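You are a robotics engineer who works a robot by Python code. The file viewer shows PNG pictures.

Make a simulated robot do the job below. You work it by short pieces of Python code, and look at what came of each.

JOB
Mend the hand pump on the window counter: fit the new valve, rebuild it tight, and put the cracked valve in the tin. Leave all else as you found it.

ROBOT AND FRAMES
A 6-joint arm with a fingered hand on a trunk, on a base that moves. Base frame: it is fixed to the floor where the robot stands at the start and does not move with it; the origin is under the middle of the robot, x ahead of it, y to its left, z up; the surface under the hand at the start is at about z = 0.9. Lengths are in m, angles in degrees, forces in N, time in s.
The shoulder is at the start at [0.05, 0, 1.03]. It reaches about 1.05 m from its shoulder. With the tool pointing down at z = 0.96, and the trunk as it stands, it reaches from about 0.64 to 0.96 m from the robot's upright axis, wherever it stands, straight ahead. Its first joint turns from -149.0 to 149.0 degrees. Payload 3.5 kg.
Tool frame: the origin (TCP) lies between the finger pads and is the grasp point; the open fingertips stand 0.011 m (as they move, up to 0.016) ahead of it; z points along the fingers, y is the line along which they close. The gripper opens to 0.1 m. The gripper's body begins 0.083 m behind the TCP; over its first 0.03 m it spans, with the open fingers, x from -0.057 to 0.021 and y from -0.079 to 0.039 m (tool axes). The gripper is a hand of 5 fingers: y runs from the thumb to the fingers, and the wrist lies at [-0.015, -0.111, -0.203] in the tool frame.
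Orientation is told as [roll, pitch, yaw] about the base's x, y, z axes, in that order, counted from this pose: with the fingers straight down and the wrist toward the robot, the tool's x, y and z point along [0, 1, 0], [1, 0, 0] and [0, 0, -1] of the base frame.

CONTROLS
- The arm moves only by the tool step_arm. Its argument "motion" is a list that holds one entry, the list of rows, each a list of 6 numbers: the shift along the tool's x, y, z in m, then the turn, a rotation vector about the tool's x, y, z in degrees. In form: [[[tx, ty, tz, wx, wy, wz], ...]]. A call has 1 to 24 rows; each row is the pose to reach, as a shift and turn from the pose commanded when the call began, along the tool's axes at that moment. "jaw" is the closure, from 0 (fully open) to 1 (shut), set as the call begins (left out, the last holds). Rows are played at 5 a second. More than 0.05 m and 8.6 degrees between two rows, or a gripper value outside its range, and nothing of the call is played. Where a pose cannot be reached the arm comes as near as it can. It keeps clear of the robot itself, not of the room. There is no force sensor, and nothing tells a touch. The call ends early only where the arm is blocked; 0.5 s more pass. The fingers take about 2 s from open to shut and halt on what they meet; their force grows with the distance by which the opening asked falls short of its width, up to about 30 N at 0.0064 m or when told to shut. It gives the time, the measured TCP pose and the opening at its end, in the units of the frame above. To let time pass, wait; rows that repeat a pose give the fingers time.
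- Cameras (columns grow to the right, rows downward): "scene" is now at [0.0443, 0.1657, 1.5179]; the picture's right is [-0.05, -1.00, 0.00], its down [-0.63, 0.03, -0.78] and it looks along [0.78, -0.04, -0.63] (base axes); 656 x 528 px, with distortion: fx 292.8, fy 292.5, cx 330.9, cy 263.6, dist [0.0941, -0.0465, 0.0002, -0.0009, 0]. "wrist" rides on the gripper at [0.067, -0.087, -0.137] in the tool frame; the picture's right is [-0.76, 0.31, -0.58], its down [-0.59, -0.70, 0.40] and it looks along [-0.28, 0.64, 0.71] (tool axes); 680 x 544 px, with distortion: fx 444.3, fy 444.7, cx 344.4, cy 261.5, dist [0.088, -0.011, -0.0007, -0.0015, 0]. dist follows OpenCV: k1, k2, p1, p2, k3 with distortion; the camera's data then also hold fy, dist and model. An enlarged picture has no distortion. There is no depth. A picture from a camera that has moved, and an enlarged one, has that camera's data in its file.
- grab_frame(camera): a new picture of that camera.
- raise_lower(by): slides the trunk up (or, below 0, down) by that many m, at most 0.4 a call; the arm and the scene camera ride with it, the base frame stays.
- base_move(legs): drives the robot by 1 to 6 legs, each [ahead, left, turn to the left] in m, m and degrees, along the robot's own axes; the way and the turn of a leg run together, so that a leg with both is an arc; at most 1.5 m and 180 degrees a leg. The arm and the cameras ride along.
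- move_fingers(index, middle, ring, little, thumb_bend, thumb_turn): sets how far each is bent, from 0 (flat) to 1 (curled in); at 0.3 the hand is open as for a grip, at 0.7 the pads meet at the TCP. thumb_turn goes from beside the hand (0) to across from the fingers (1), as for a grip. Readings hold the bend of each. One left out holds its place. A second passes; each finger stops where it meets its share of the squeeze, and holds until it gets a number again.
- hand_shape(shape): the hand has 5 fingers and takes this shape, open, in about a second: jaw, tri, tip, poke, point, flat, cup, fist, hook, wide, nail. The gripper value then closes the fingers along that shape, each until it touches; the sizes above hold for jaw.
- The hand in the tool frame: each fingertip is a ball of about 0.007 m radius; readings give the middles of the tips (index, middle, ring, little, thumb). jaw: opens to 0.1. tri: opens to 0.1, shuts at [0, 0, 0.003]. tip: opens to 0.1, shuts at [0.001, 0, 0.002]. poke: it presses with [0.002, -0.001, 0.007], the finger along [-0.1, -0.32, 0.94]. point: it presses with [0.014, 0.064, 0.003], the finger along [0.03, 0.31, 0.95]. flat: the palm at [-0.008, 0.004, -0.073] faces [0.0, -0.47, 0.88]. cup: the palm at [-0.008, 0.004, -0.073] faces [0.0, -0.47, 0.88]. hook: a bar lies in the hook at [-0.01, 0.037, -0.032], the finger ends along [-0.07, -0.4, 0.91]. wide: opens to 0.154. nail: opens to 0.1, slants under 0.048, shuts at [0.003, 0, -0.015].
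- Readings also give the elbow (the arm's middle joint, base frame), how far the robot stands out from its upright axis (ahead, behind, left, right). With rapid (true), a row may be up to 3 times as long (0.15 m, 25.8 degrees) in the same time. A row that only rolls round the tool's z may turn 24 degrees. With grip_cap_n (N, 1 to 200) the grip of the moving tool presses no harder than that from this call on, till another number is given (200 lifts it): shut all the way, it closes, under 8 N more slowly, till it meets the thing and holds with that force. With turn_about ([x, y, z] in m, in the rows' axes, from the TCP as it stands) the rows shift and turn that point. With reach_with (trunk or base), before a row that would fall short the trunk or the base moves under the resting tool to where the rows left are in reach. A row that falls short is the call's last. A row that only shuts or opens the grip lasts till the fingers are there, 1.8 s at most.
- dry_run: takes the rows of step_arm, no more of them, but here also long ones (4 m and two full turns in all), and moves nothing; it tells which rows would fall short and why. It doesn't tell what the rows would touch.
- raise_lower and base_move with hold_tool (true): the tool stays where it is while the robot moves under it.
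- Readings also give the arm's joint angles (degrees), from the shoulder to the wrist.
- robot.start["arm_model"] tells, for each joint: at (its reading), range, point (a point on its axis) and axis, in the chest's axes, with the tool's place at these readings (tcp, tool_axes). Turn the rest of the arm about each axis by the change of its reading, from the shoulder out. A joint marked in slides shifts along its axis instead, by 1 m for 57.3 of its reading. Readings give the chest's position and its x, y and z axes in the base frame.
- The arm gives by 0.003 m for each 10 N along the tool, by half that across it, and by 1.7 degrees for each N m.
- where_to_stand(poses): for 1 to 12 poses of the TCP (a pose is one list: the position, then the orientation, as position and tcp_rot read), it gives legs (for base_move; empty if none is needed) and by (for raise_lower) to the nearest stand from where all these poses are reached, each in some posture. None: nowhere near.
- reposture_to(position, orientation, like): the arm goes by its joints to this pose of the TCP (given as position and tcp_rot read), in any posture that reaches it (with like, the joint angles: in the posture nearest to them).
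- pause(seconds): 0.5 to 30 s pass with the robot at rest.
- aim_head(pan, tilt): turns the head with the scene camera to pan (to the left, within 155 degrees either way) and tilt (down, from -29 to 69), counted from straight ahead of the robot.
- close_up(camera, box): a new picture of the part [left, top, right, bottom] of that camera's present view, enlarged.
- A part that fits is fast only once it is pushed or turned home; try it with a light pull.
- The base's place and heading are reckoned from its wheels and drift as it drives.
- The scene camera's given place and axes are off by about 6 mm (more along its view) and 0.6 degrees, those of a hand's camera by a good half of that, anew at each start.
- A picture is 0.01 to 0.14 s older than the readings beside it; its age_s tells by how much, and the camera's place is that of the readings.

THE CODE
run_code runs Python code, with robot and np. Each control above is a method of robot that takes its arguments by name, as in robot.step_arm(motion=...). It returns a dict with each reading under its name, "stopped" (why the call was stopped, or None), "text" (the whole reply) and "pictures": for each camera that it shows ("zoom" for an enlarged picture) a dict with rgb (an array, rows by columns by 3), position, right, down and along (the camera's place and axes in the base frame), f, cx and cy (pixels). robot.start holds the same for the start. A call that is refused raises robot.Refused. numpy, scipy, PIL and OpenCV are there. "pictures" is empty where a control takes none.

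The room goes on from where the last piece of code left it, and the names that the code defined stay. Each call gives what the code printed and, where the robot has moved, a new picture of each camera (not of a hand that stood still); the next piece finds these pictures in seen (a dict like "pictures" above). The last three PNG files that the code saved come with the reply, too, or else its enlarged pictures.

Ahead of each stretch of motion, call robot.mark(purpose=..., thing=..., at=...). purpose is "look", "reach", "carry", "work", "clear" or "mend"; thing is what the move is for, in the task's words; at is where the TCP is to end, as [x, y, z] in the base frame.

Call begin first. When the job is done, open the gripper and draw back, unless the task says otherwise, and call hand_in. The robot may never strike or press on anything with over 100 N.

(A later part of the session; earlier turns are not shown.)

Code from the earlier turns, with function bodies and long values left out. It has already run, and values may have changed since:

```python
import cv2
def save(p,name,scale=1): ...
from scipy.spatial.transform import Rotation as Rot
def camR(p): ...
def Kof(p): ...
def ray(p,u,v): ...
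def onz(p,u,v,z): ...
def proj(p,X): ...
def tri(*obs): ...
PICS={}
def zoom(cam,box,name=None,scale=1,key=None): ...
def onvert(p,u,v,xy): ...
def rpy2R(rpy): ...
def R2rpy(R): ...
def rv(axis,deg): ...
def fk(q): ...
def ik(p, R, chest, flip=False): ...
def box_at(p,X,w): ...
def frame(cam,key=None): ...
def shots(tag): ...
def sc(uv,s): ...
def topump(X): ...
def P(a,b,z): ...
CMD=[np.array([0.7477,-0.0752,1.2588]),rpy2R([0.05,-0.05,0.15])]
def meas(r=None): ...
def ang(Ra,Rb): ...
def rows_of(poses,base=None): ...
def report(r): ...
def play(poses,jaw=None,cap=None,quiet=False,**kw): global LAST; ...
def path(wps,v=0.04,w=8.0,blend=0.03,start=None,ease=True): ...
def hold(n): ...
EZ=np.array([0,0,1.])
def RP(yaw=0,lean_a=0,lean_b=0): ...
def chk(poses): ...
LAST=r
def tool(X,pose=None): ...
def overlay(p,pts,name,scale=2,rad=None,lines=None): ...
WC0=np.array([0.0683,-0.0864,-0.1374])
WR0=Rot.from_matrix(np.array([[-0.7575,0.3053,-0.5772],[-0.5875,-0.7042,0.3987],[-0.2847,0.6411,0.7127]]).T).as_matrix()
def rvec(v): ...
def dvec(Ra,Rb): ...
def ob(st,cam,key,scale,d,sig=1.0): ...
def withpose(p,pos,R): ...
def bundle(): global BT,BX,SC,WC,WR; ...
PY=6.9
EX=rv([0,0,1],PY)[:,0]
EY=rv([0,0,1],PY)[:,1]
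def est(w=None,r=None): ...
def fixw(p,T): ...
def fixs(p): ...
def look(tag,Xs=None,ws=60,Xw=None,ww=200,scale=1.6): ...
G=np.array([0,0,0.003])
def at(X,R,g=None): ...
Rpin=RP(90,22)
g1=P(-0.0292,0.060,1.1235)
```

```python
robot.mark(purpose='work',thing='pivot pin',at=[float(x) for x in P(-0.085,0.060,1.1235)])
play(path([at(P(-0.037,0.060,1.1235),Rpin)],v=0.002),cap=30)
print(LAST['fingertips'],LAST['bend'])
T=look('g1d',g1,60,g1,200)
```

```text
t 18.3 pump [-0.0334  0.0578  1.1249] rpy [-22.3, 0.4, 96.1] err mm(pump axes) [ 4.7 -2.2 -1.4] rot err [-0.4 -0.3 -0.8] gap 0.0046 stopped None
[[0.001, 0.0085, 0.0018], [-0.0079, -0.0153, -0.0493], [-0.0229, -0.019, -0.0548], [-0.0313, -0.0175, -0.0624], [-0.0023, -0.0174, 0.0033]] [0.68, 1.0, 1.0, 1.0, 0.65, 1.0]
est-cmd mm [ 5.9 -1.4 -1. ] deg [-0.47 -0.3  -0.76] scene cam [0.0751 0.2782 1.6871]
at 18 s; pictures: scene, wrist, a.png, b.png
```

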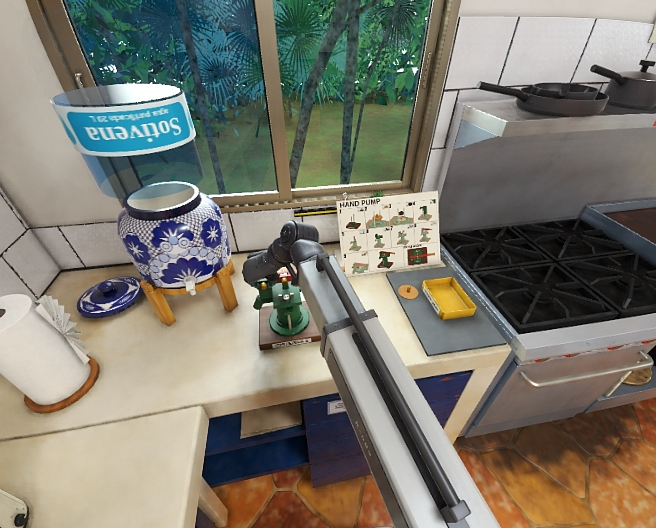

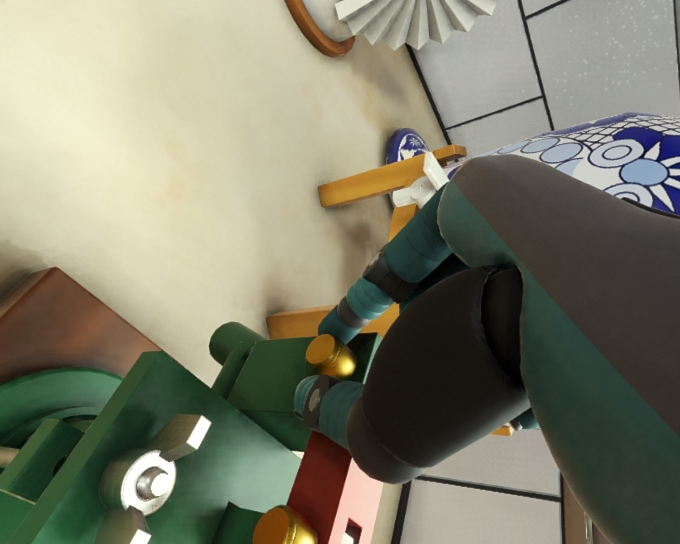

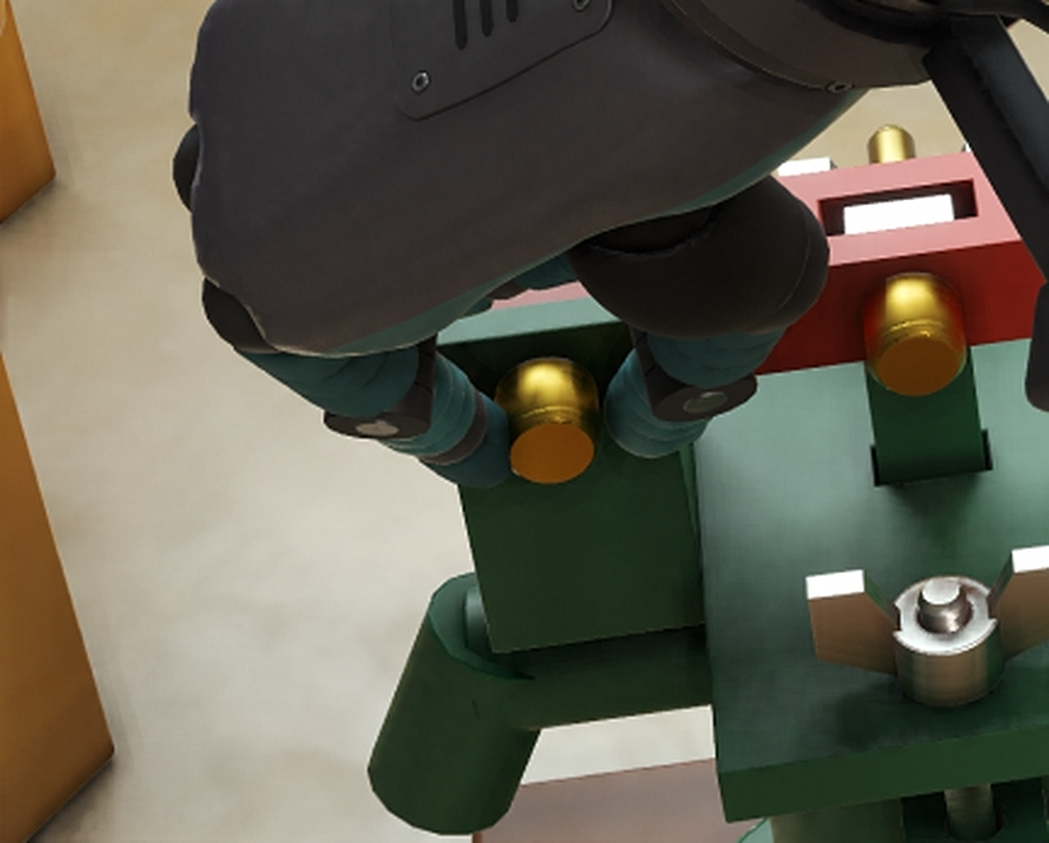

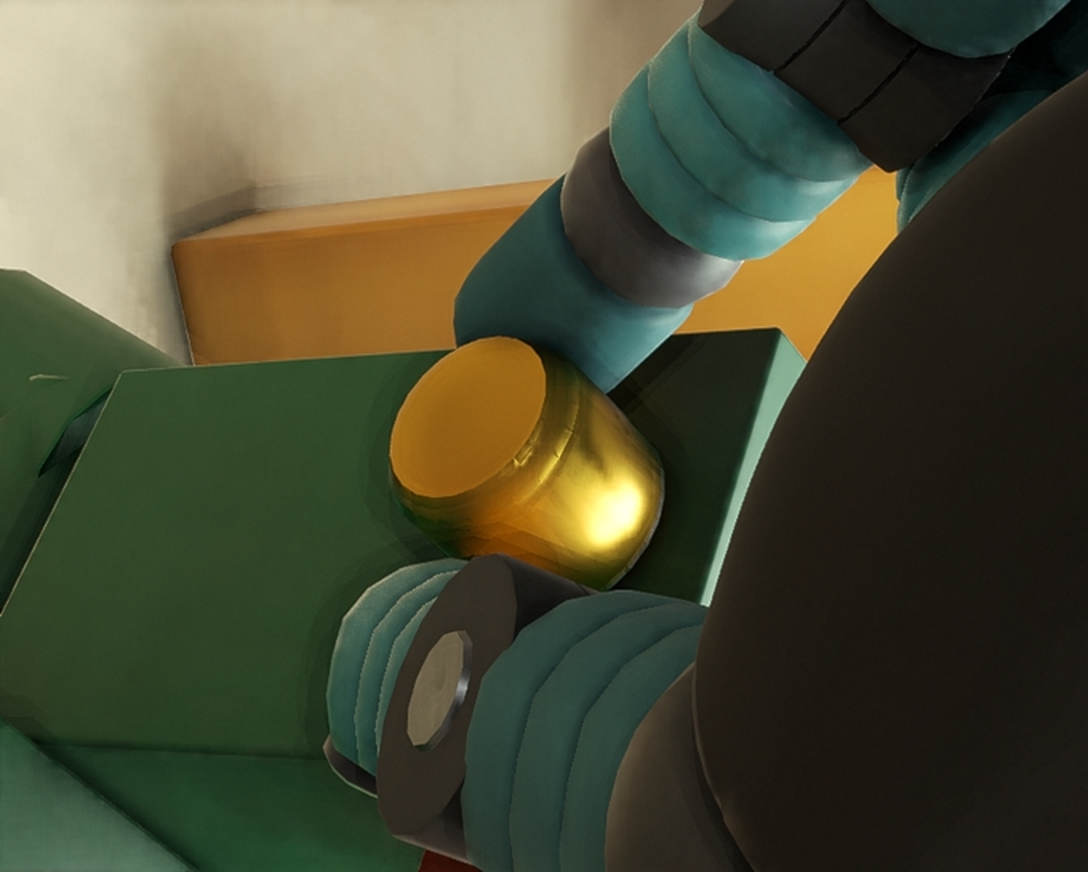

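```python
def gray(p): return cv2.cvtColor(np.ascontiguousarray(p['rgb']).astype(np.uint8),cv2.COLOR_RGB2GRAY).astype(np.float32)
def shift(pa,pb,X,h=14,m=14):
    """image shift (px of pb) of the patch round world point X, from pa to pb (same camera place)"""
    ua=proj(pa,X)[0];ub=proj(pb,X)[0];s=pb['f']/pa['f']
    A=cv2.warpAffine(gray(pa),np.array([[1/s,0,ua[0]-h/s],[0,1/s,ua[1]-h/s]]),(2*h+1,2*h+1),flags=cv2.INTER_CUBIC|cv2.WARP_INVERSE_MAP)
    B=cv2.getRectSubPix(gray(pb),(2*(h+m)+1,)*2,tuple(float(x) for x in ub))
    c=cv2.matchTemplate(B,A,cv2.TM_CCOEFF_NORMED);j,i=np.unravel_index(c.argmax(),c.shape)
    f=lambda a,b,d:0.5*(a-d)/(a-2*b+d)
    try: dx=f(c[j,i-1],c[j,i],c[j,i+1]);dy=f(c[j-1,i],c[j,i],c[j+1,i])
    except: dx=dy=0
    return np.array([i-m+dx,j-m+dy]),float(c.max())
s=PICS['g1d_s']
q=fixs(zoom('scene',box_at(s,[0.72,0.38,0.98],110),'a.png',1.6));ref=fixs(PICS['s2_bot'])
for n,X in dict(blockFL=P(-0.08,0.1,0.929),blockFLb=P(-0.08,0.1,0.904),label=P(-0.08,0.03,0.916),blockBL=P(0.08,0.1,0.929),rodfoot=P(-0.052,0,0.94),rodtop=BX['rodN'],lug=BX['lugFTL'],cap=BX['capFTL'],leg=onz(ref,24,205,0.904)).items():
    print(n,shift(ref,q,X))
```

```text
blockFL (array([ 1.1408, -1.1732]), 0.995231032371521)
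blockFLb (array([ 6.1911, 13.2961]), 0.9485706686973572)
label (array([ 1.1887, -0.3835]), 0.920080304145813)
blockBL (array([1.0908, 0.7552]), 0.9633336663246155)
rodfoot (array([ 1.4698, -0.3629]), 0.9632635712623596)
rodtop (array([ 2.0157, -0.9018]), 0.9618083238601685)
lug (array([2.9585, 0.5749]), 0.8937557935714722)
cap (array([ 4.2819, -1.3651]), 0.9645439982414246)
leg (array([ 0.7956, -1.2953]), 0.9922441840171814)
at 18 s; pictures: a.png
```

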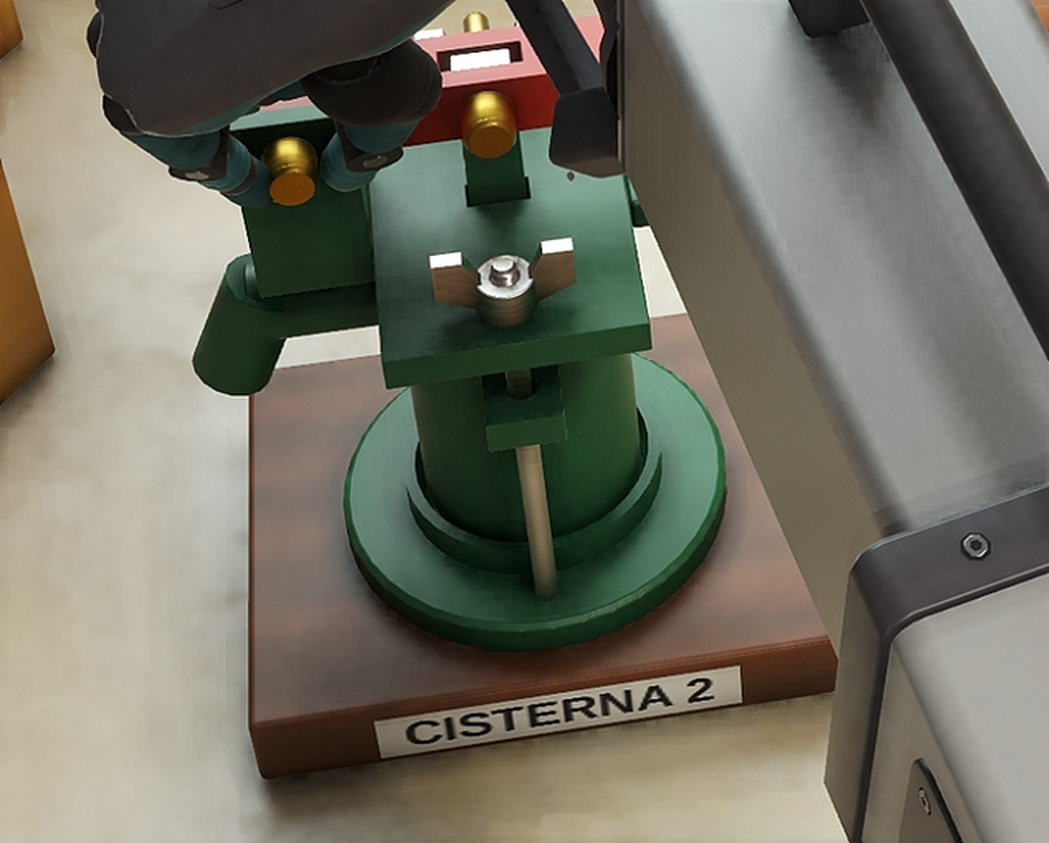

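```python
play(path([at(P(-0.041,0.060,1.1235),Rpin)],v=0.002))
print(LAST['fingertips'],LAST['bend'])
T=look('g1e',g1,60,g1,200)
```

```text
t 19.2 pump [-0.0364  0.0586  1.1253] rpy [-22.3, 0.4, 96.1] err mm(pump axes) [ 5.8 -1.4 -1. ] rot err [-0.4 -0.3 -0.8] gap 0.0036 stopped None
[[0.001, 0.0085, 0.0018], [-0.0079, -0.0153, -0.0493], [-0.0229, -0.019, -0.0548], [-0.0313, -0.0175, -0.0624], [-0.0033, -0.0175, 0.0029]] [0.68, 1.0, 1.0, 1.0, 0.65, 1.0]
est-cmd mm [ 6.6 -0.8 -1.1] deg [-0.44 -0.27 -0.76] scene cam [0.0757 0.2782 1.687 ]
at 19 s; pictures: scene, wrist, a.png, b.png
```

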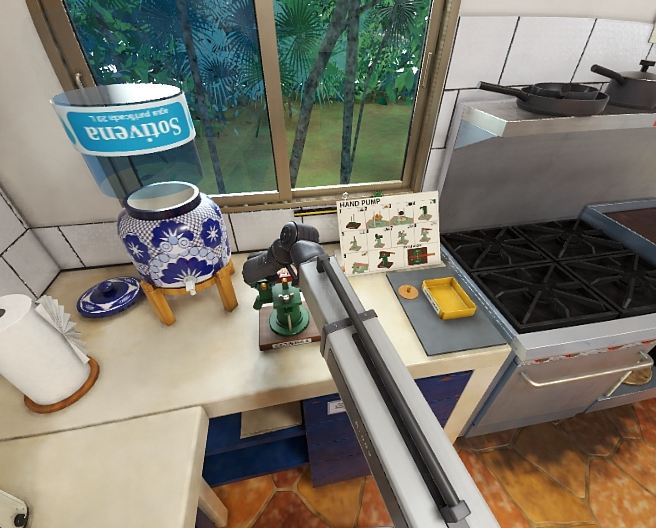

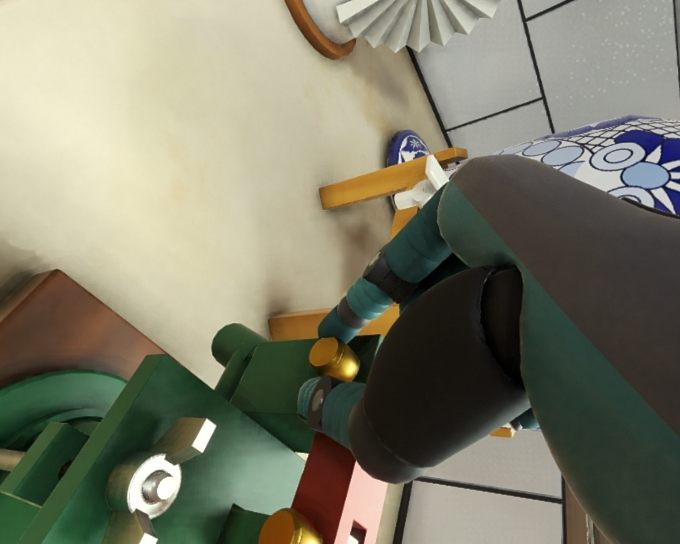

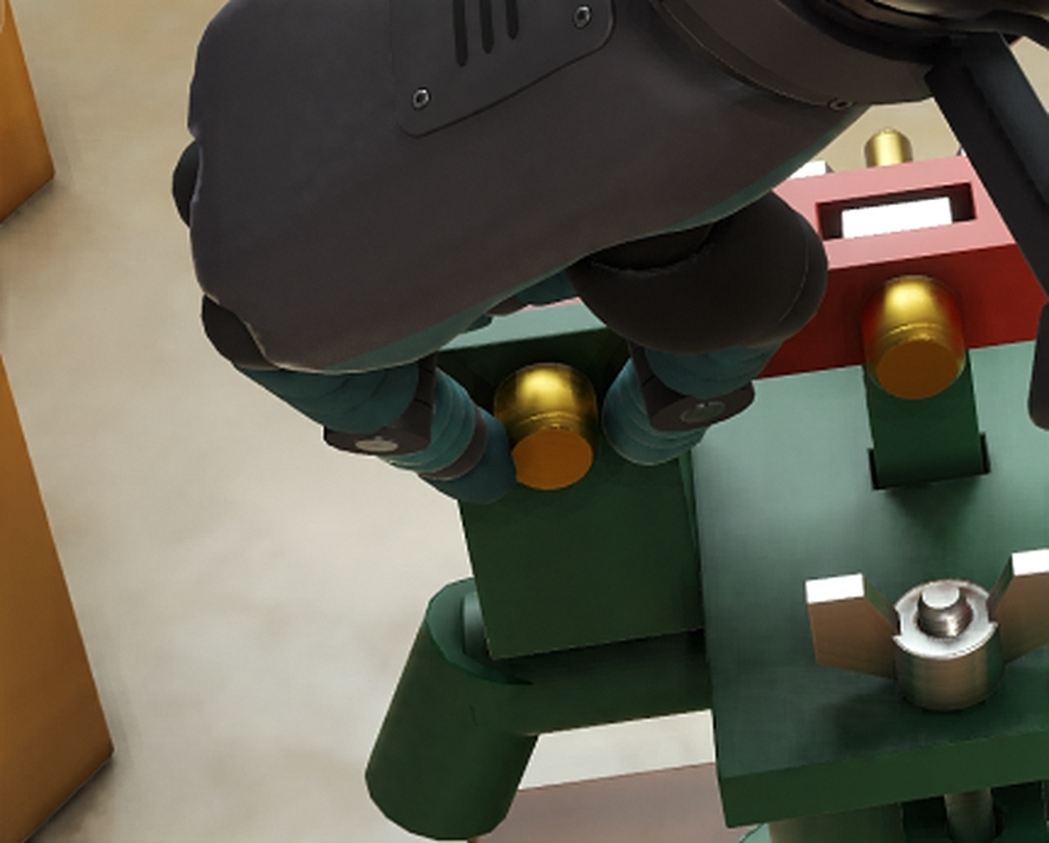

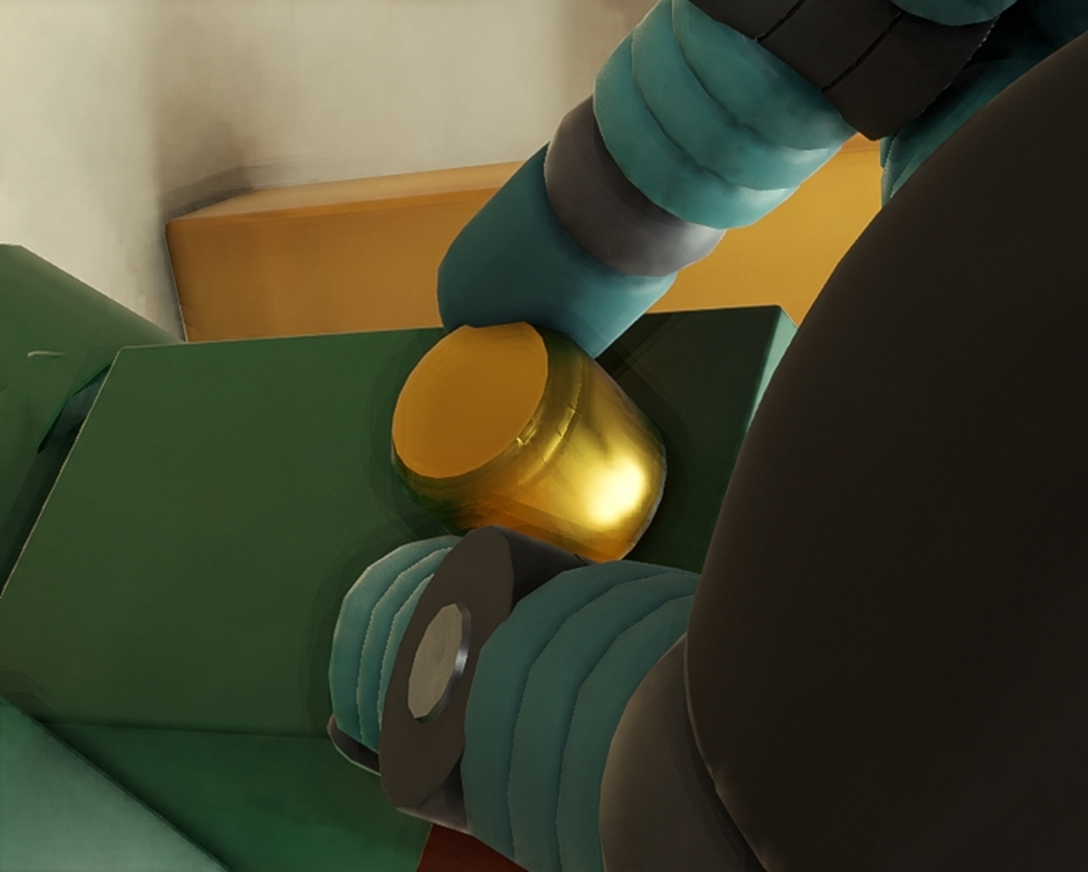

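```python
def tri2(tag,a,b,s=1.6):
    X,e=tri((PICS[tag+'_sz'],*sc(a,s)),(PICS[tag+'_wz'],*sc(b,s)));T=PICS[tag+'_sz']['T']
    return topump(X),T[1].T@(X-T[0]),e
print('g1 corner',tri2('g1',(488,640),(133,367)));print('g1 pin',tri2('g1',(538,438),(486,389)));print('g1 rivet',tri2('g1',(758,371),(398,840)))
print('corner',tri2('g1e',(491,660),(121,348)));print('pin',tri2('g1e',(553,459),(471,400)));print('rivet',tri2('g1e',(703,411),(438,662)))
tips=[tool(t,PICS['g1e_s']['T']) for t in LAST['fingertips']];print([topump(t) for t in tips])
s=PICS['g1e_s']
q=fixs(zoom('scene',box_at(s,P(-0.03,0.055,1.125),30)))
overlay(q,[tips[0],tips[4]],'a.png',1.6,0.007)
q=fixw(zoom('wrist',box_at(PICS['g1e_w'],P(-0.03,0.045,1.125),150)),s['T'])
q['rgb']=(255*(q['rgb']/255.)**0.55).astype(np.uint8)
overlay(q,[tips[0],tips[4]],'b.png',1.6,0.007)
q=fixs(zoom('scene',box_at(s,[0.72,0.38,0.98],110),'c.png',1.6))
```

```text
g1 corner (array([-0.0209,  0.0747,  1.0683]), array([0.0161, 0.0137, 0.0551]), [0.0006, 0.0006])
g1 pin (array([-0.0352,  0.0584,  1.1251]), array([ 0.008 , -0.0029, -0.0028]), [0.0007, 0.0007])
g1 rivet (array([-0.0435,  0.0222,  1.1408]), array([ 0.0097, -0.0393, -0.0202]), [0.0008, 0.0008])
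corner (array([-0.0244,  0.0746,  1.0676]), array([0.0116, 0.016 , 0.0573]), [0.0001, 0.0001])
pin (array([-0.0393,  0.0563,  1.1247]), array([ 0.0036, -0.0029, -0.001 ]), [0.0001, 0.0001])
rivet (array([-0.0487,  0.0312,  1.1392]), array([ 0.0066, -0.0283, -0.0176]), [0.0003, 0.0003])
[array([-0.0356,  0.0676,  1.1231]), array([-0.0471,  0.0444,  1.1739]), array([-0.0353,  0.0406,  1.1847]), array([-0.0304,  0.0421,  1.1949]), array([-0.0316,  0.0416,  1.1239])]
at 19 s; pictures: a.png, b.png, c.png
```

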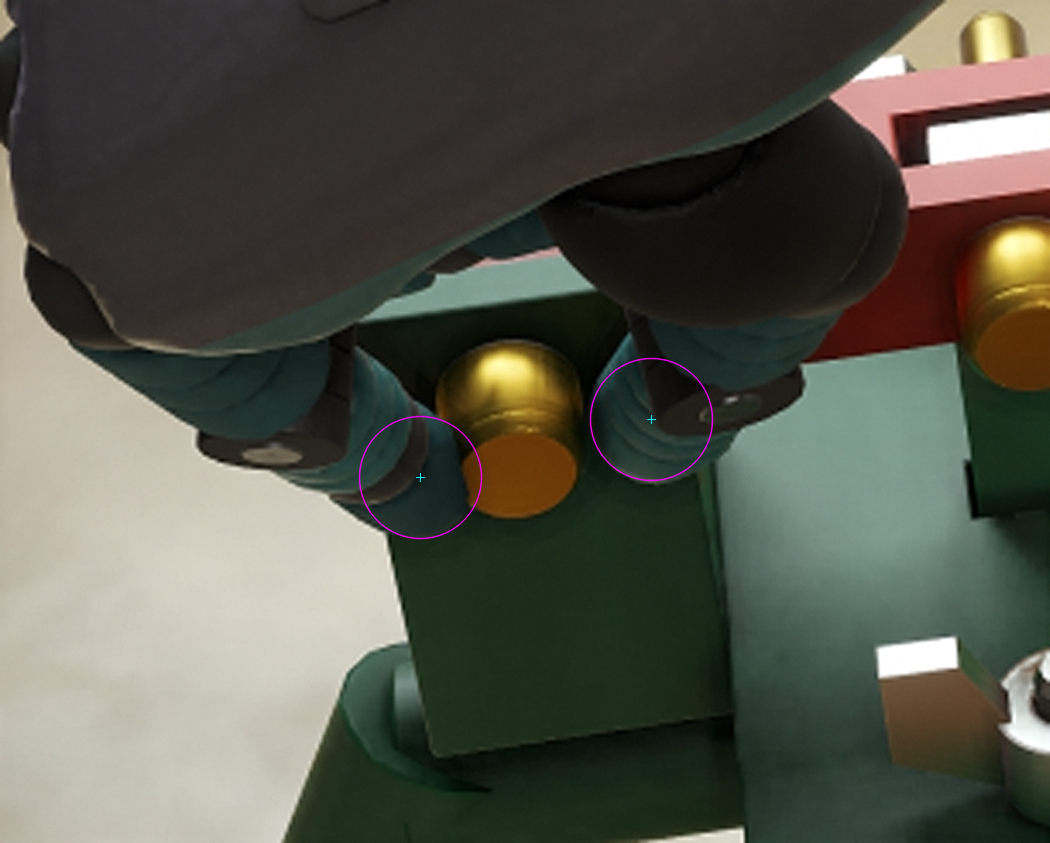

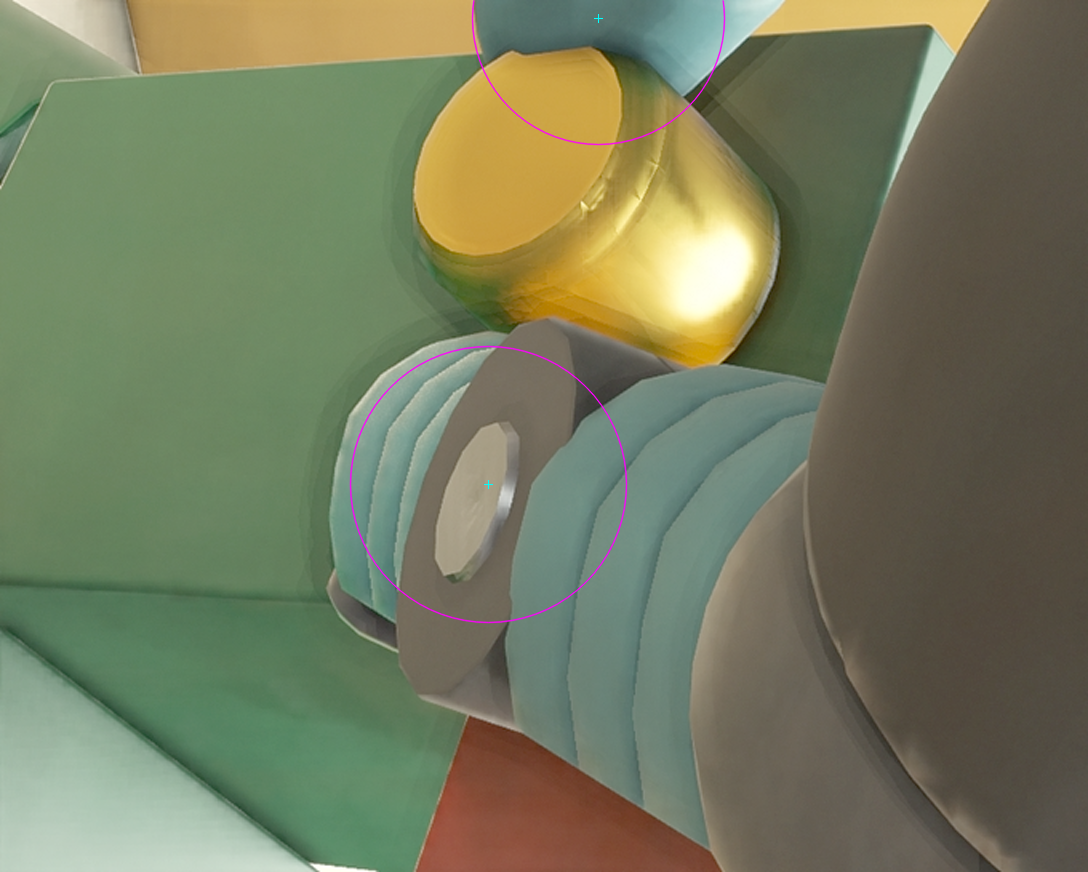

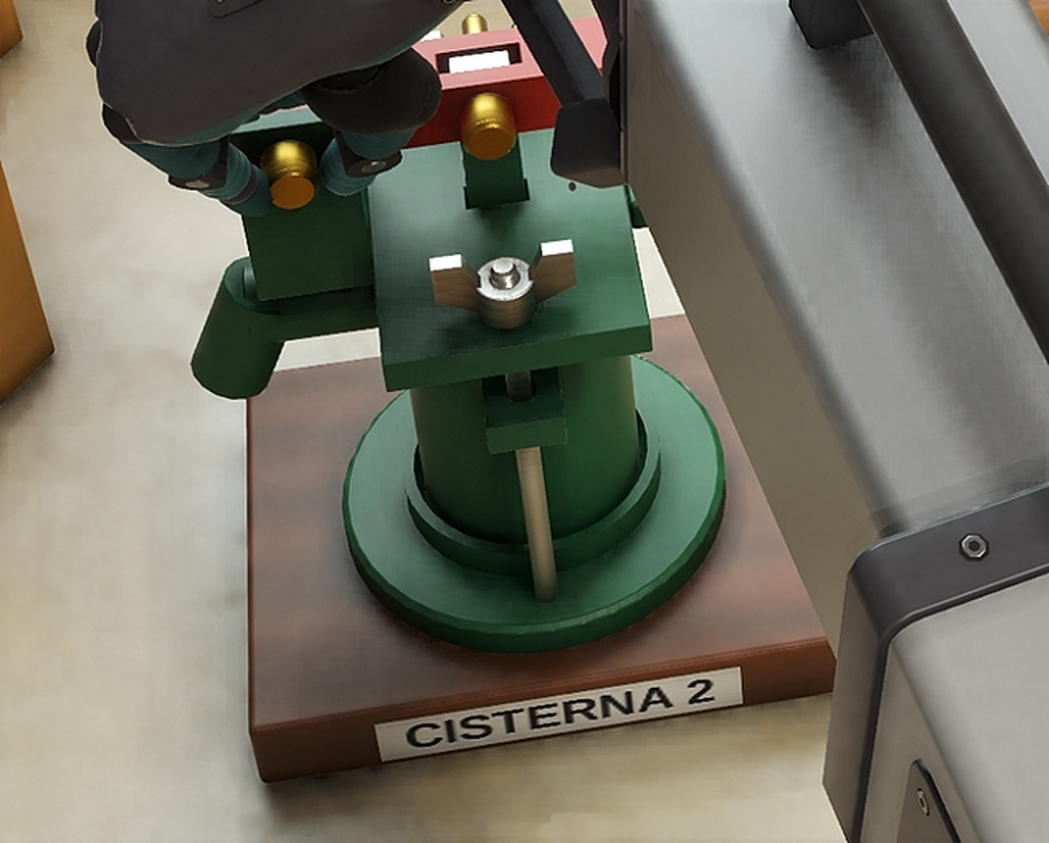

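```python
robot.mark(purpose='mend',thing='pivot pin',at=[float(x) for x in P(-0.034,0.059,1.124)])
g1=P(-0.035,0.0595,1.1243)
play([at(g1,Rpin)]*3,jaw=0.76)
print(LAST['fingertips'],LAST['bend'])
T=look('g1f',g1,60,g1,200)
```

```text
t 20.3 pump [-0.0356  0.0578  1.1262] rpy [-22.2, 0.3, 96.7] err mm(pump axes) [ 0.5 -1.7 -0.9] rot err [-0.3 -0.2 -0.2] gap 0.0231 stopped None
[[0.0004, 0.0186, 0.004], [-0.0079, -0.0147, -0.0442], [-0.0223, -0.019, -0.05], [-0.0333, -0.0177, -0.0583], [-0.0018, -0.0226, 0.0029]] [0.58, 0.98, 0.99, 1.0, 0.59, 1.0]
est-cmd mm [ 1.1 -1.4 -0.3] deg [-0.32 -0.14 -0.2 ] scene cam [0.073  0.2776 1.6872]
at 20 s; pictures: scene, wrist, a.png, b.png
```

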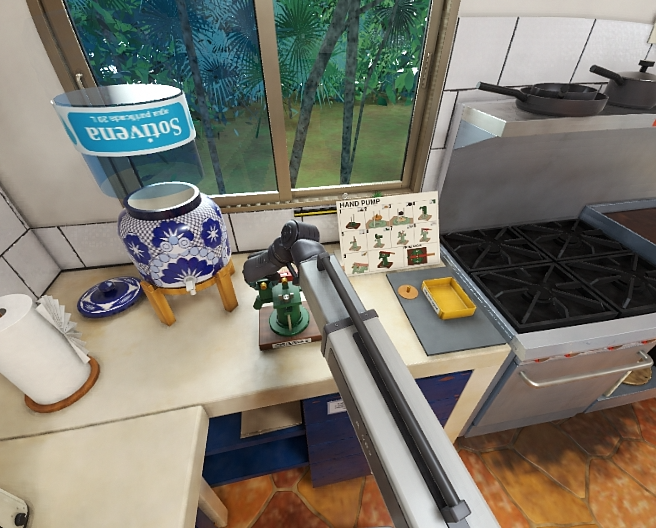

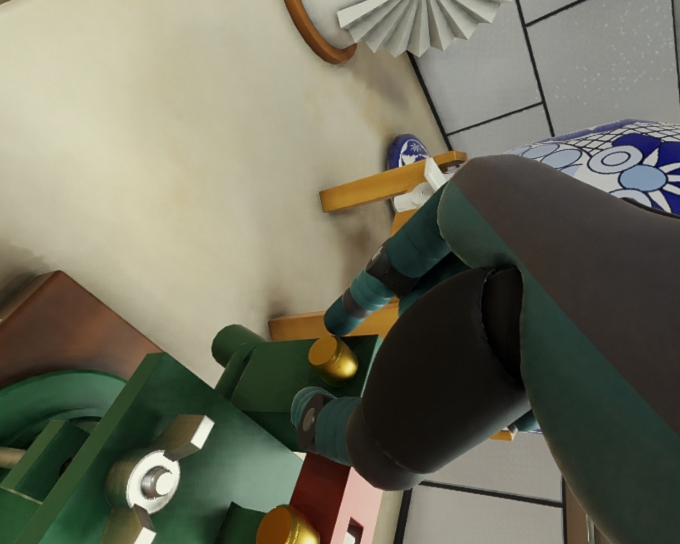

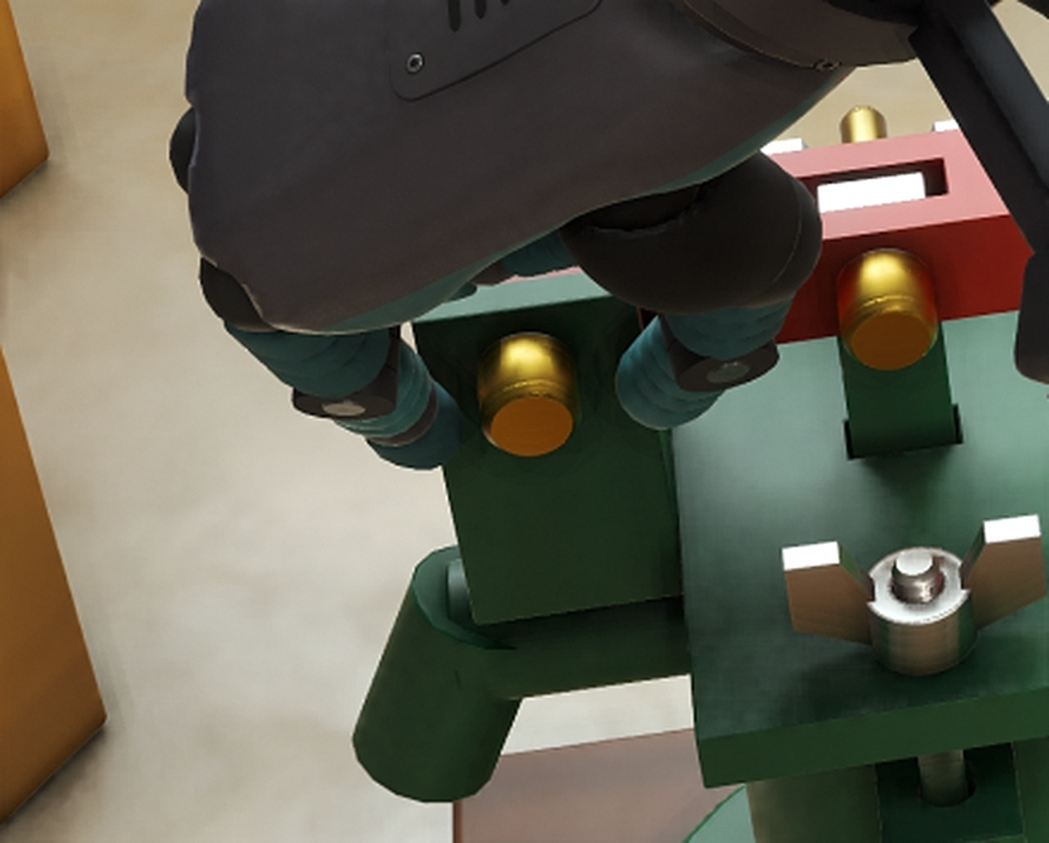

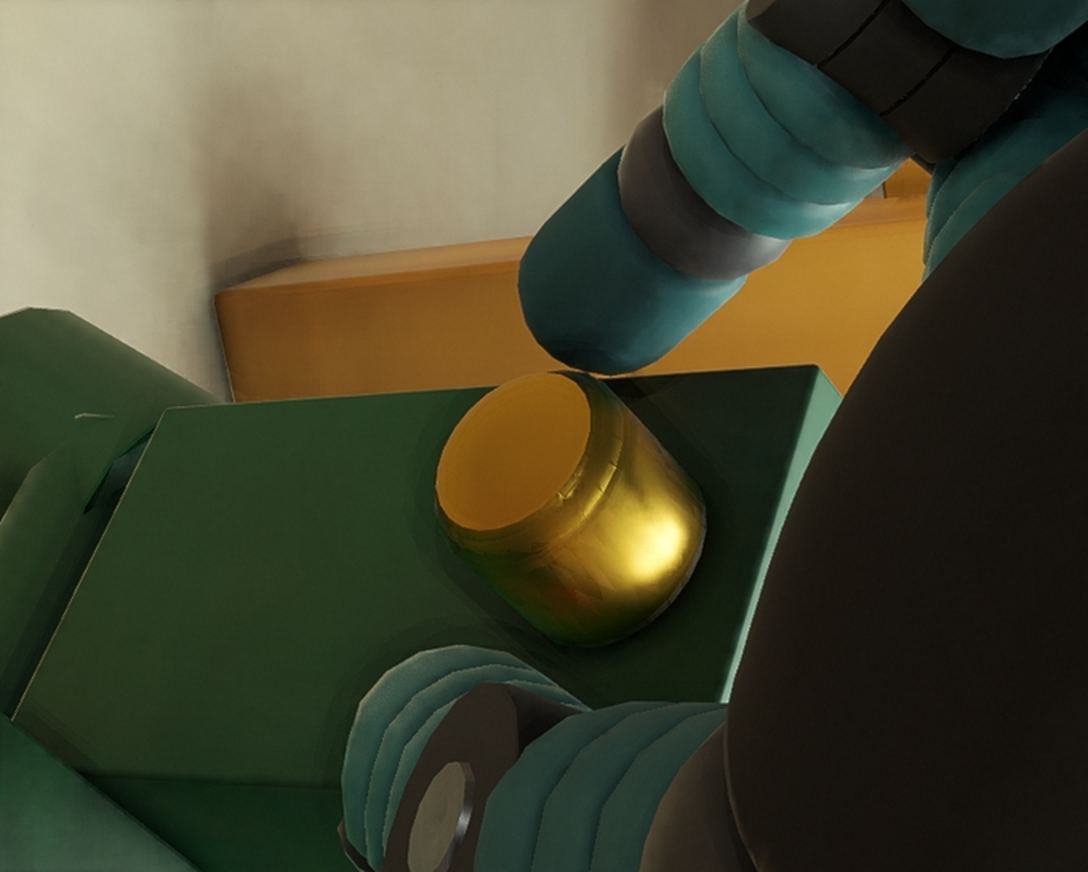

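```python
print('corner',tri2('g1f',(474,622),(166,409)));print('top corner',tri2('g1f',(413,323),(817,366)));print('pin',tri2('g1f',(531,425),(513,451)));print('rivet',tri2('g1f',(727,372),(440,817)))
print('corner R',tri2('g1f',(679,595),(82,775)))
T=PICS['g1f_s']['T']
tips=[tool(t,T) for t in LAST['fingertips']];print([topump(t) for t in tips])
r=robot.grab_frame(camera='wrist');print(r['text'])
q=fixw(zoom('wrist',box_at(PICS['g1f_w'],P(-0.03,0.035,1.125),150)),T)
q['rgb']=(255*(q['rgb']/255.)**0.55).astype(np.uint8)
overlay(q,[tips[0],tips[4]],'b.png',1.6,0.007)
```

```text
corner (array([-0.0228,  0.0746,  1.0675]), array([0.011 , 0.0169, 0.0594]), [0.0003, 0.0003])
top corner (array([-0.023 ,  0.0741,  1.1368]), array([-0.0148,  0.016 , -0.0049]), [0.0003, 0.0003])
pin (array([-0.0371,  0.057 ,  1.1242]), array([ 0.0029, -0.0011,  0.0016]), [0.0003, 0.0003])
rivet (array([-0.0478,  0.024 ,  1.1401]), array([ 0.0069, -0.0343, -0.017 ]), [0.0003, 0.0003])
corner R (array([-0.0164,  0.0417,  1.0665]), array([ 0.0055, -0.016 ,  0.0629]), [0.0036, 0.0036])
[array([-0.0338,  0.0767,  1.1228]), array([-0.0444,  0.0437,  1.1707]), array([-0.0332,  0.0394,  1.1816]), array([-0.0262,  0.0407,  1.1934]), array([-0.0323,  0.0355,  1.1249])]
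taken
at 20 s; pictures: b.png
```

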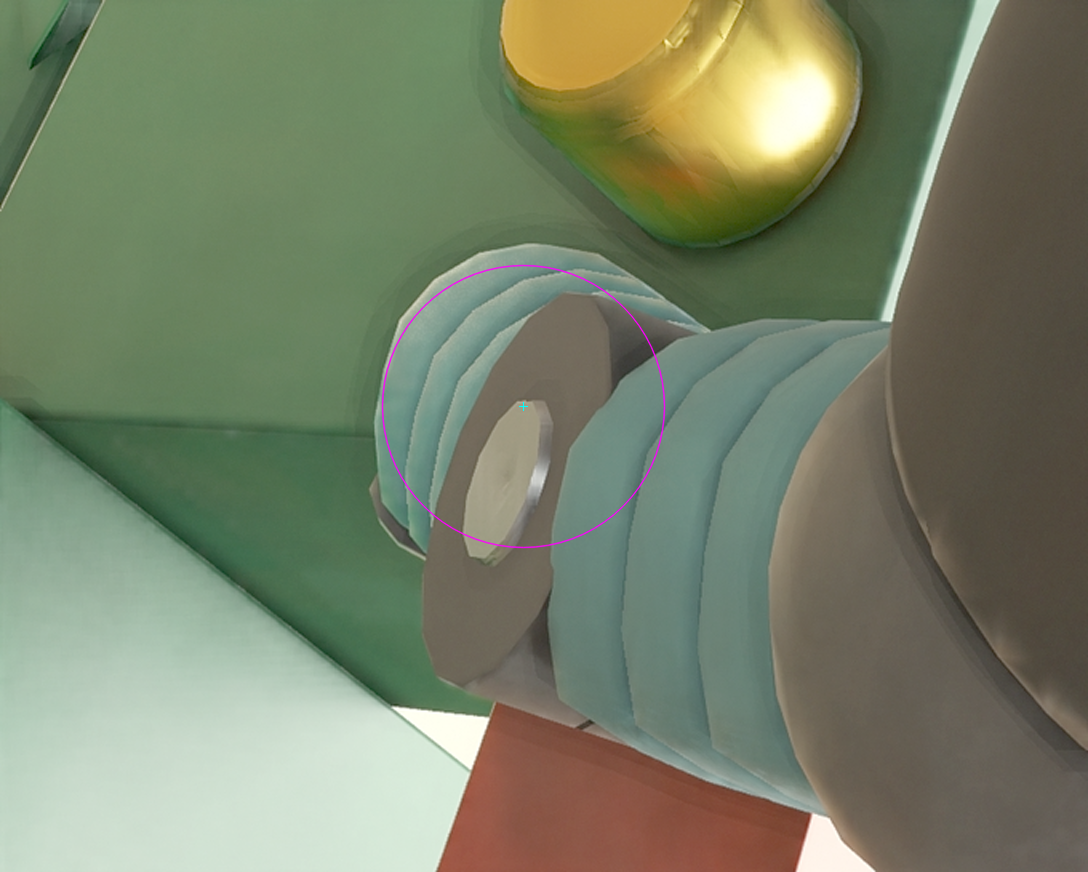

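```python
g1=P(-0.0352,0.0615,1.1245)
play([at(g1,Rpin)]*2,quiet=True)
play(hold(5),jaw=1.0,cap=12)
print(LAST['fingertips'],LAST['bend'])
T=look('g1g',g1,40,g1,200)
```

```text
t 23.1 pump [-0.0356  0.0598  1.1262] rpy [-22.2, 0.3, 96.7] err mm(pump axes) [ 0.7 -1.7 -1.1] rot err [-0.3 -0.2 -0.2] gap 0.0208 stopped None
[[0.0011, 0.0114, 0.0034], [-0.008, -0.0125, -0.0329], [-0.0235, -0.0167, -0.0411], [-0.0327, -0.016, -0.0486], [-0.0001, -0.0177, 0.0025]] [0.68, 0.91, 0.94, 0.96, 0.63, 1.0]
est-cmd mm [ 1.4 -0.9 -0.5] deg [-0.31 -0.12 -0.16] scene cam [0.073  0.2777 1.6872]
at 23 s; pictures: scene, wrist, a.png, b.png
```

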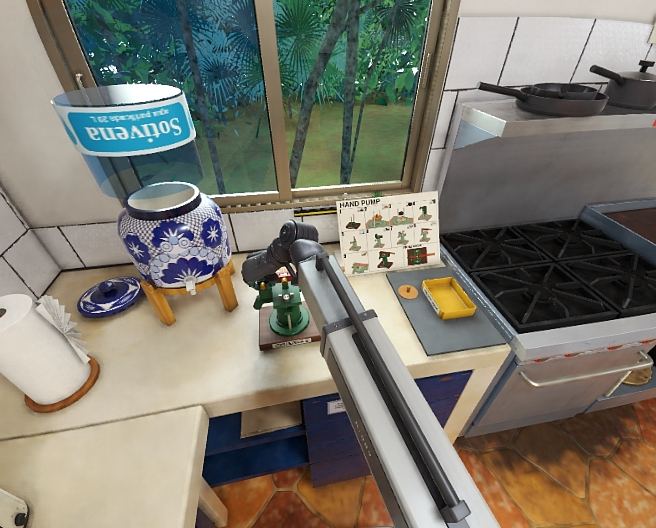

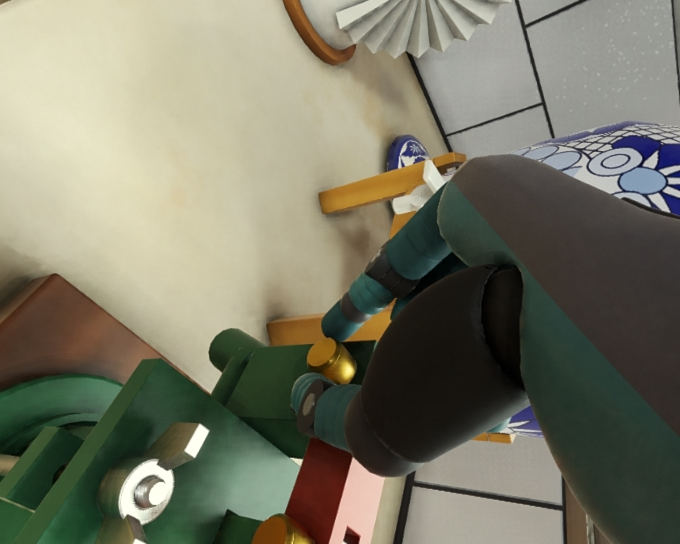

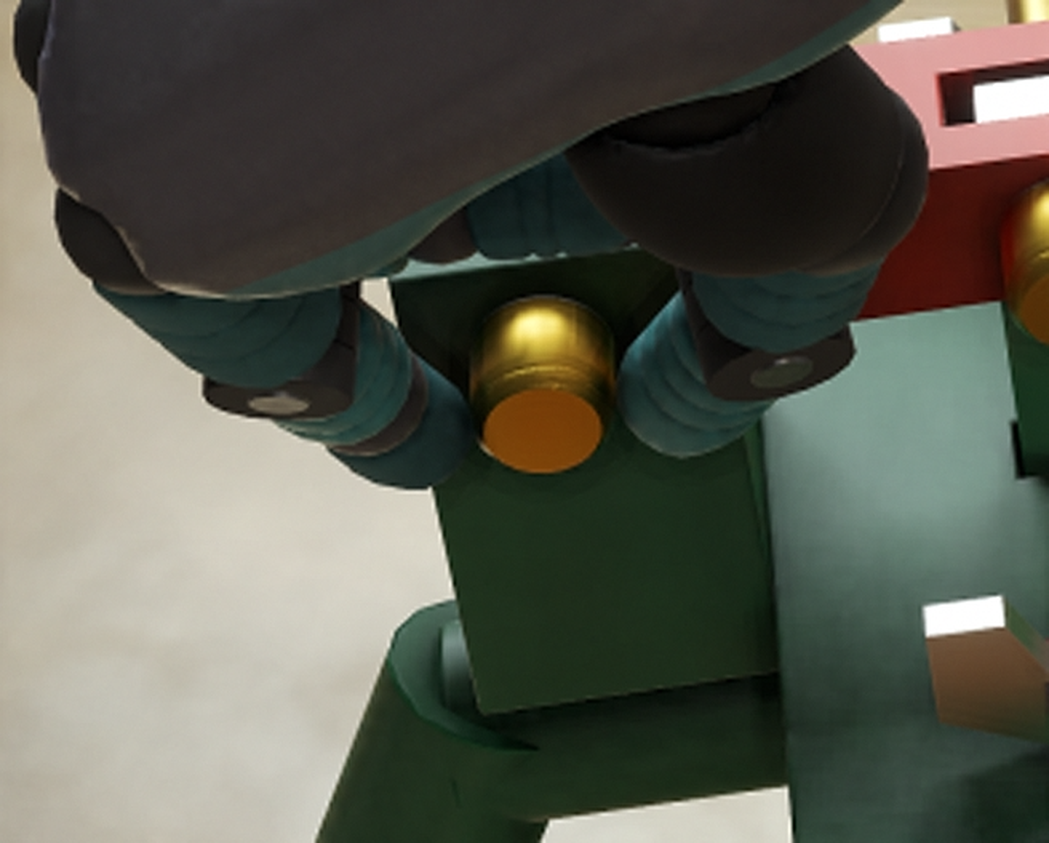

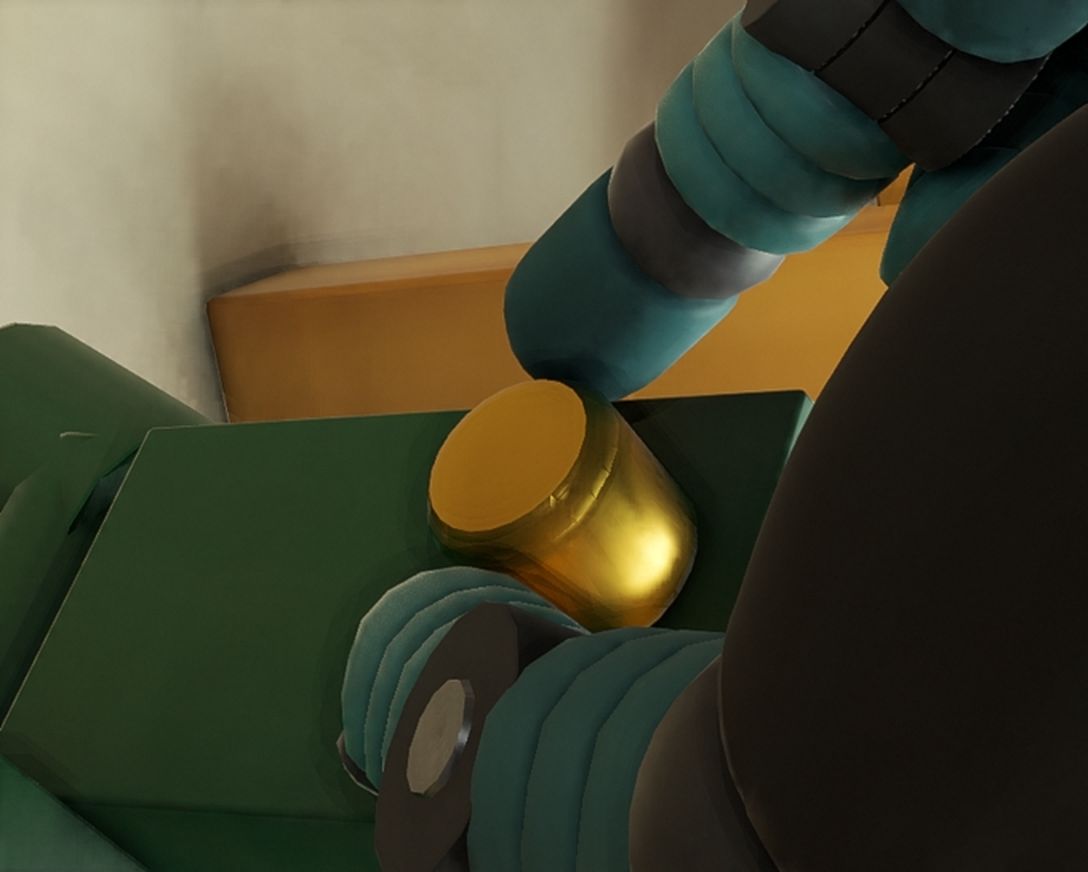

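```python
robot.mark(purpose='work',thing='pivot pin',at=[float(x) for x in P(-0.09,0.060,1.124)])
play(hold(5))
print(LAST['fingertips'],LAST['bend'])
T=look('g1h',g1,40,g1,200);save(PICS['g1h_sz'],'c.png',1.6)
play(path([at(P(-0.0395,0.061,1.1245),Rpin)],v=0.0015))
print(LAST['fingertips'],LAST['bend'])
T=look('g1i',g1,40,g1,200)
```

```text
t 24.4 pump [-0.0348  0.0596  1.1269] rpy [-22.0, 0.3, 96.7] err mm(pump axes) [ 1.5 -1.9 -0.4] rot err [-0.3 -0.  -0.2] gap 0.0194 stopped None
[[0.001, 0.0112, 0.003], [-0.0078, -0.0165, -0.045], [-0.0227, -0.021, -0.0518], [-0.031, -0.0174, -0.0613], [-0.0003, -0.0122, 0.002]] [0.67, 1.0, 1.0, 1.0, 0.66, 1.0]
est-cmd mm [ 1.3 -1.8 -0.5] deg [-0.34 -0.01 -0.17] scene cam [0.0733 0.2773 1.6872]
t 25.8 pump [-0.0406  0.0601  1.1268] rpy [-22.0, 0.3, 96.7] err mm(pump axes) [ 0.  -0.9 -0.5] rot err [-0.3 -0.  -0.2] gap 0.0194 stopped None
[[0.001, 0.0112, 0.003], [-0.0081, -0.015, -0.0487], [-0.0236, -0.0195, -0.0545], [-0.0316, -0.0162, -0.0621], [-0.0003, -0.0122, 0.002]] [0.67, 1.0, 1.0, 1.0, 0.66, 1.0]
est-cmd mm [ 0.5 -0.8 -0.3] deg [-0.29 -0.04 -0.16] scene cam [0.0732 0.2774 1.6872]
at 26 s; pictures: scene, wrist, c.png, a.png, b.png
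```

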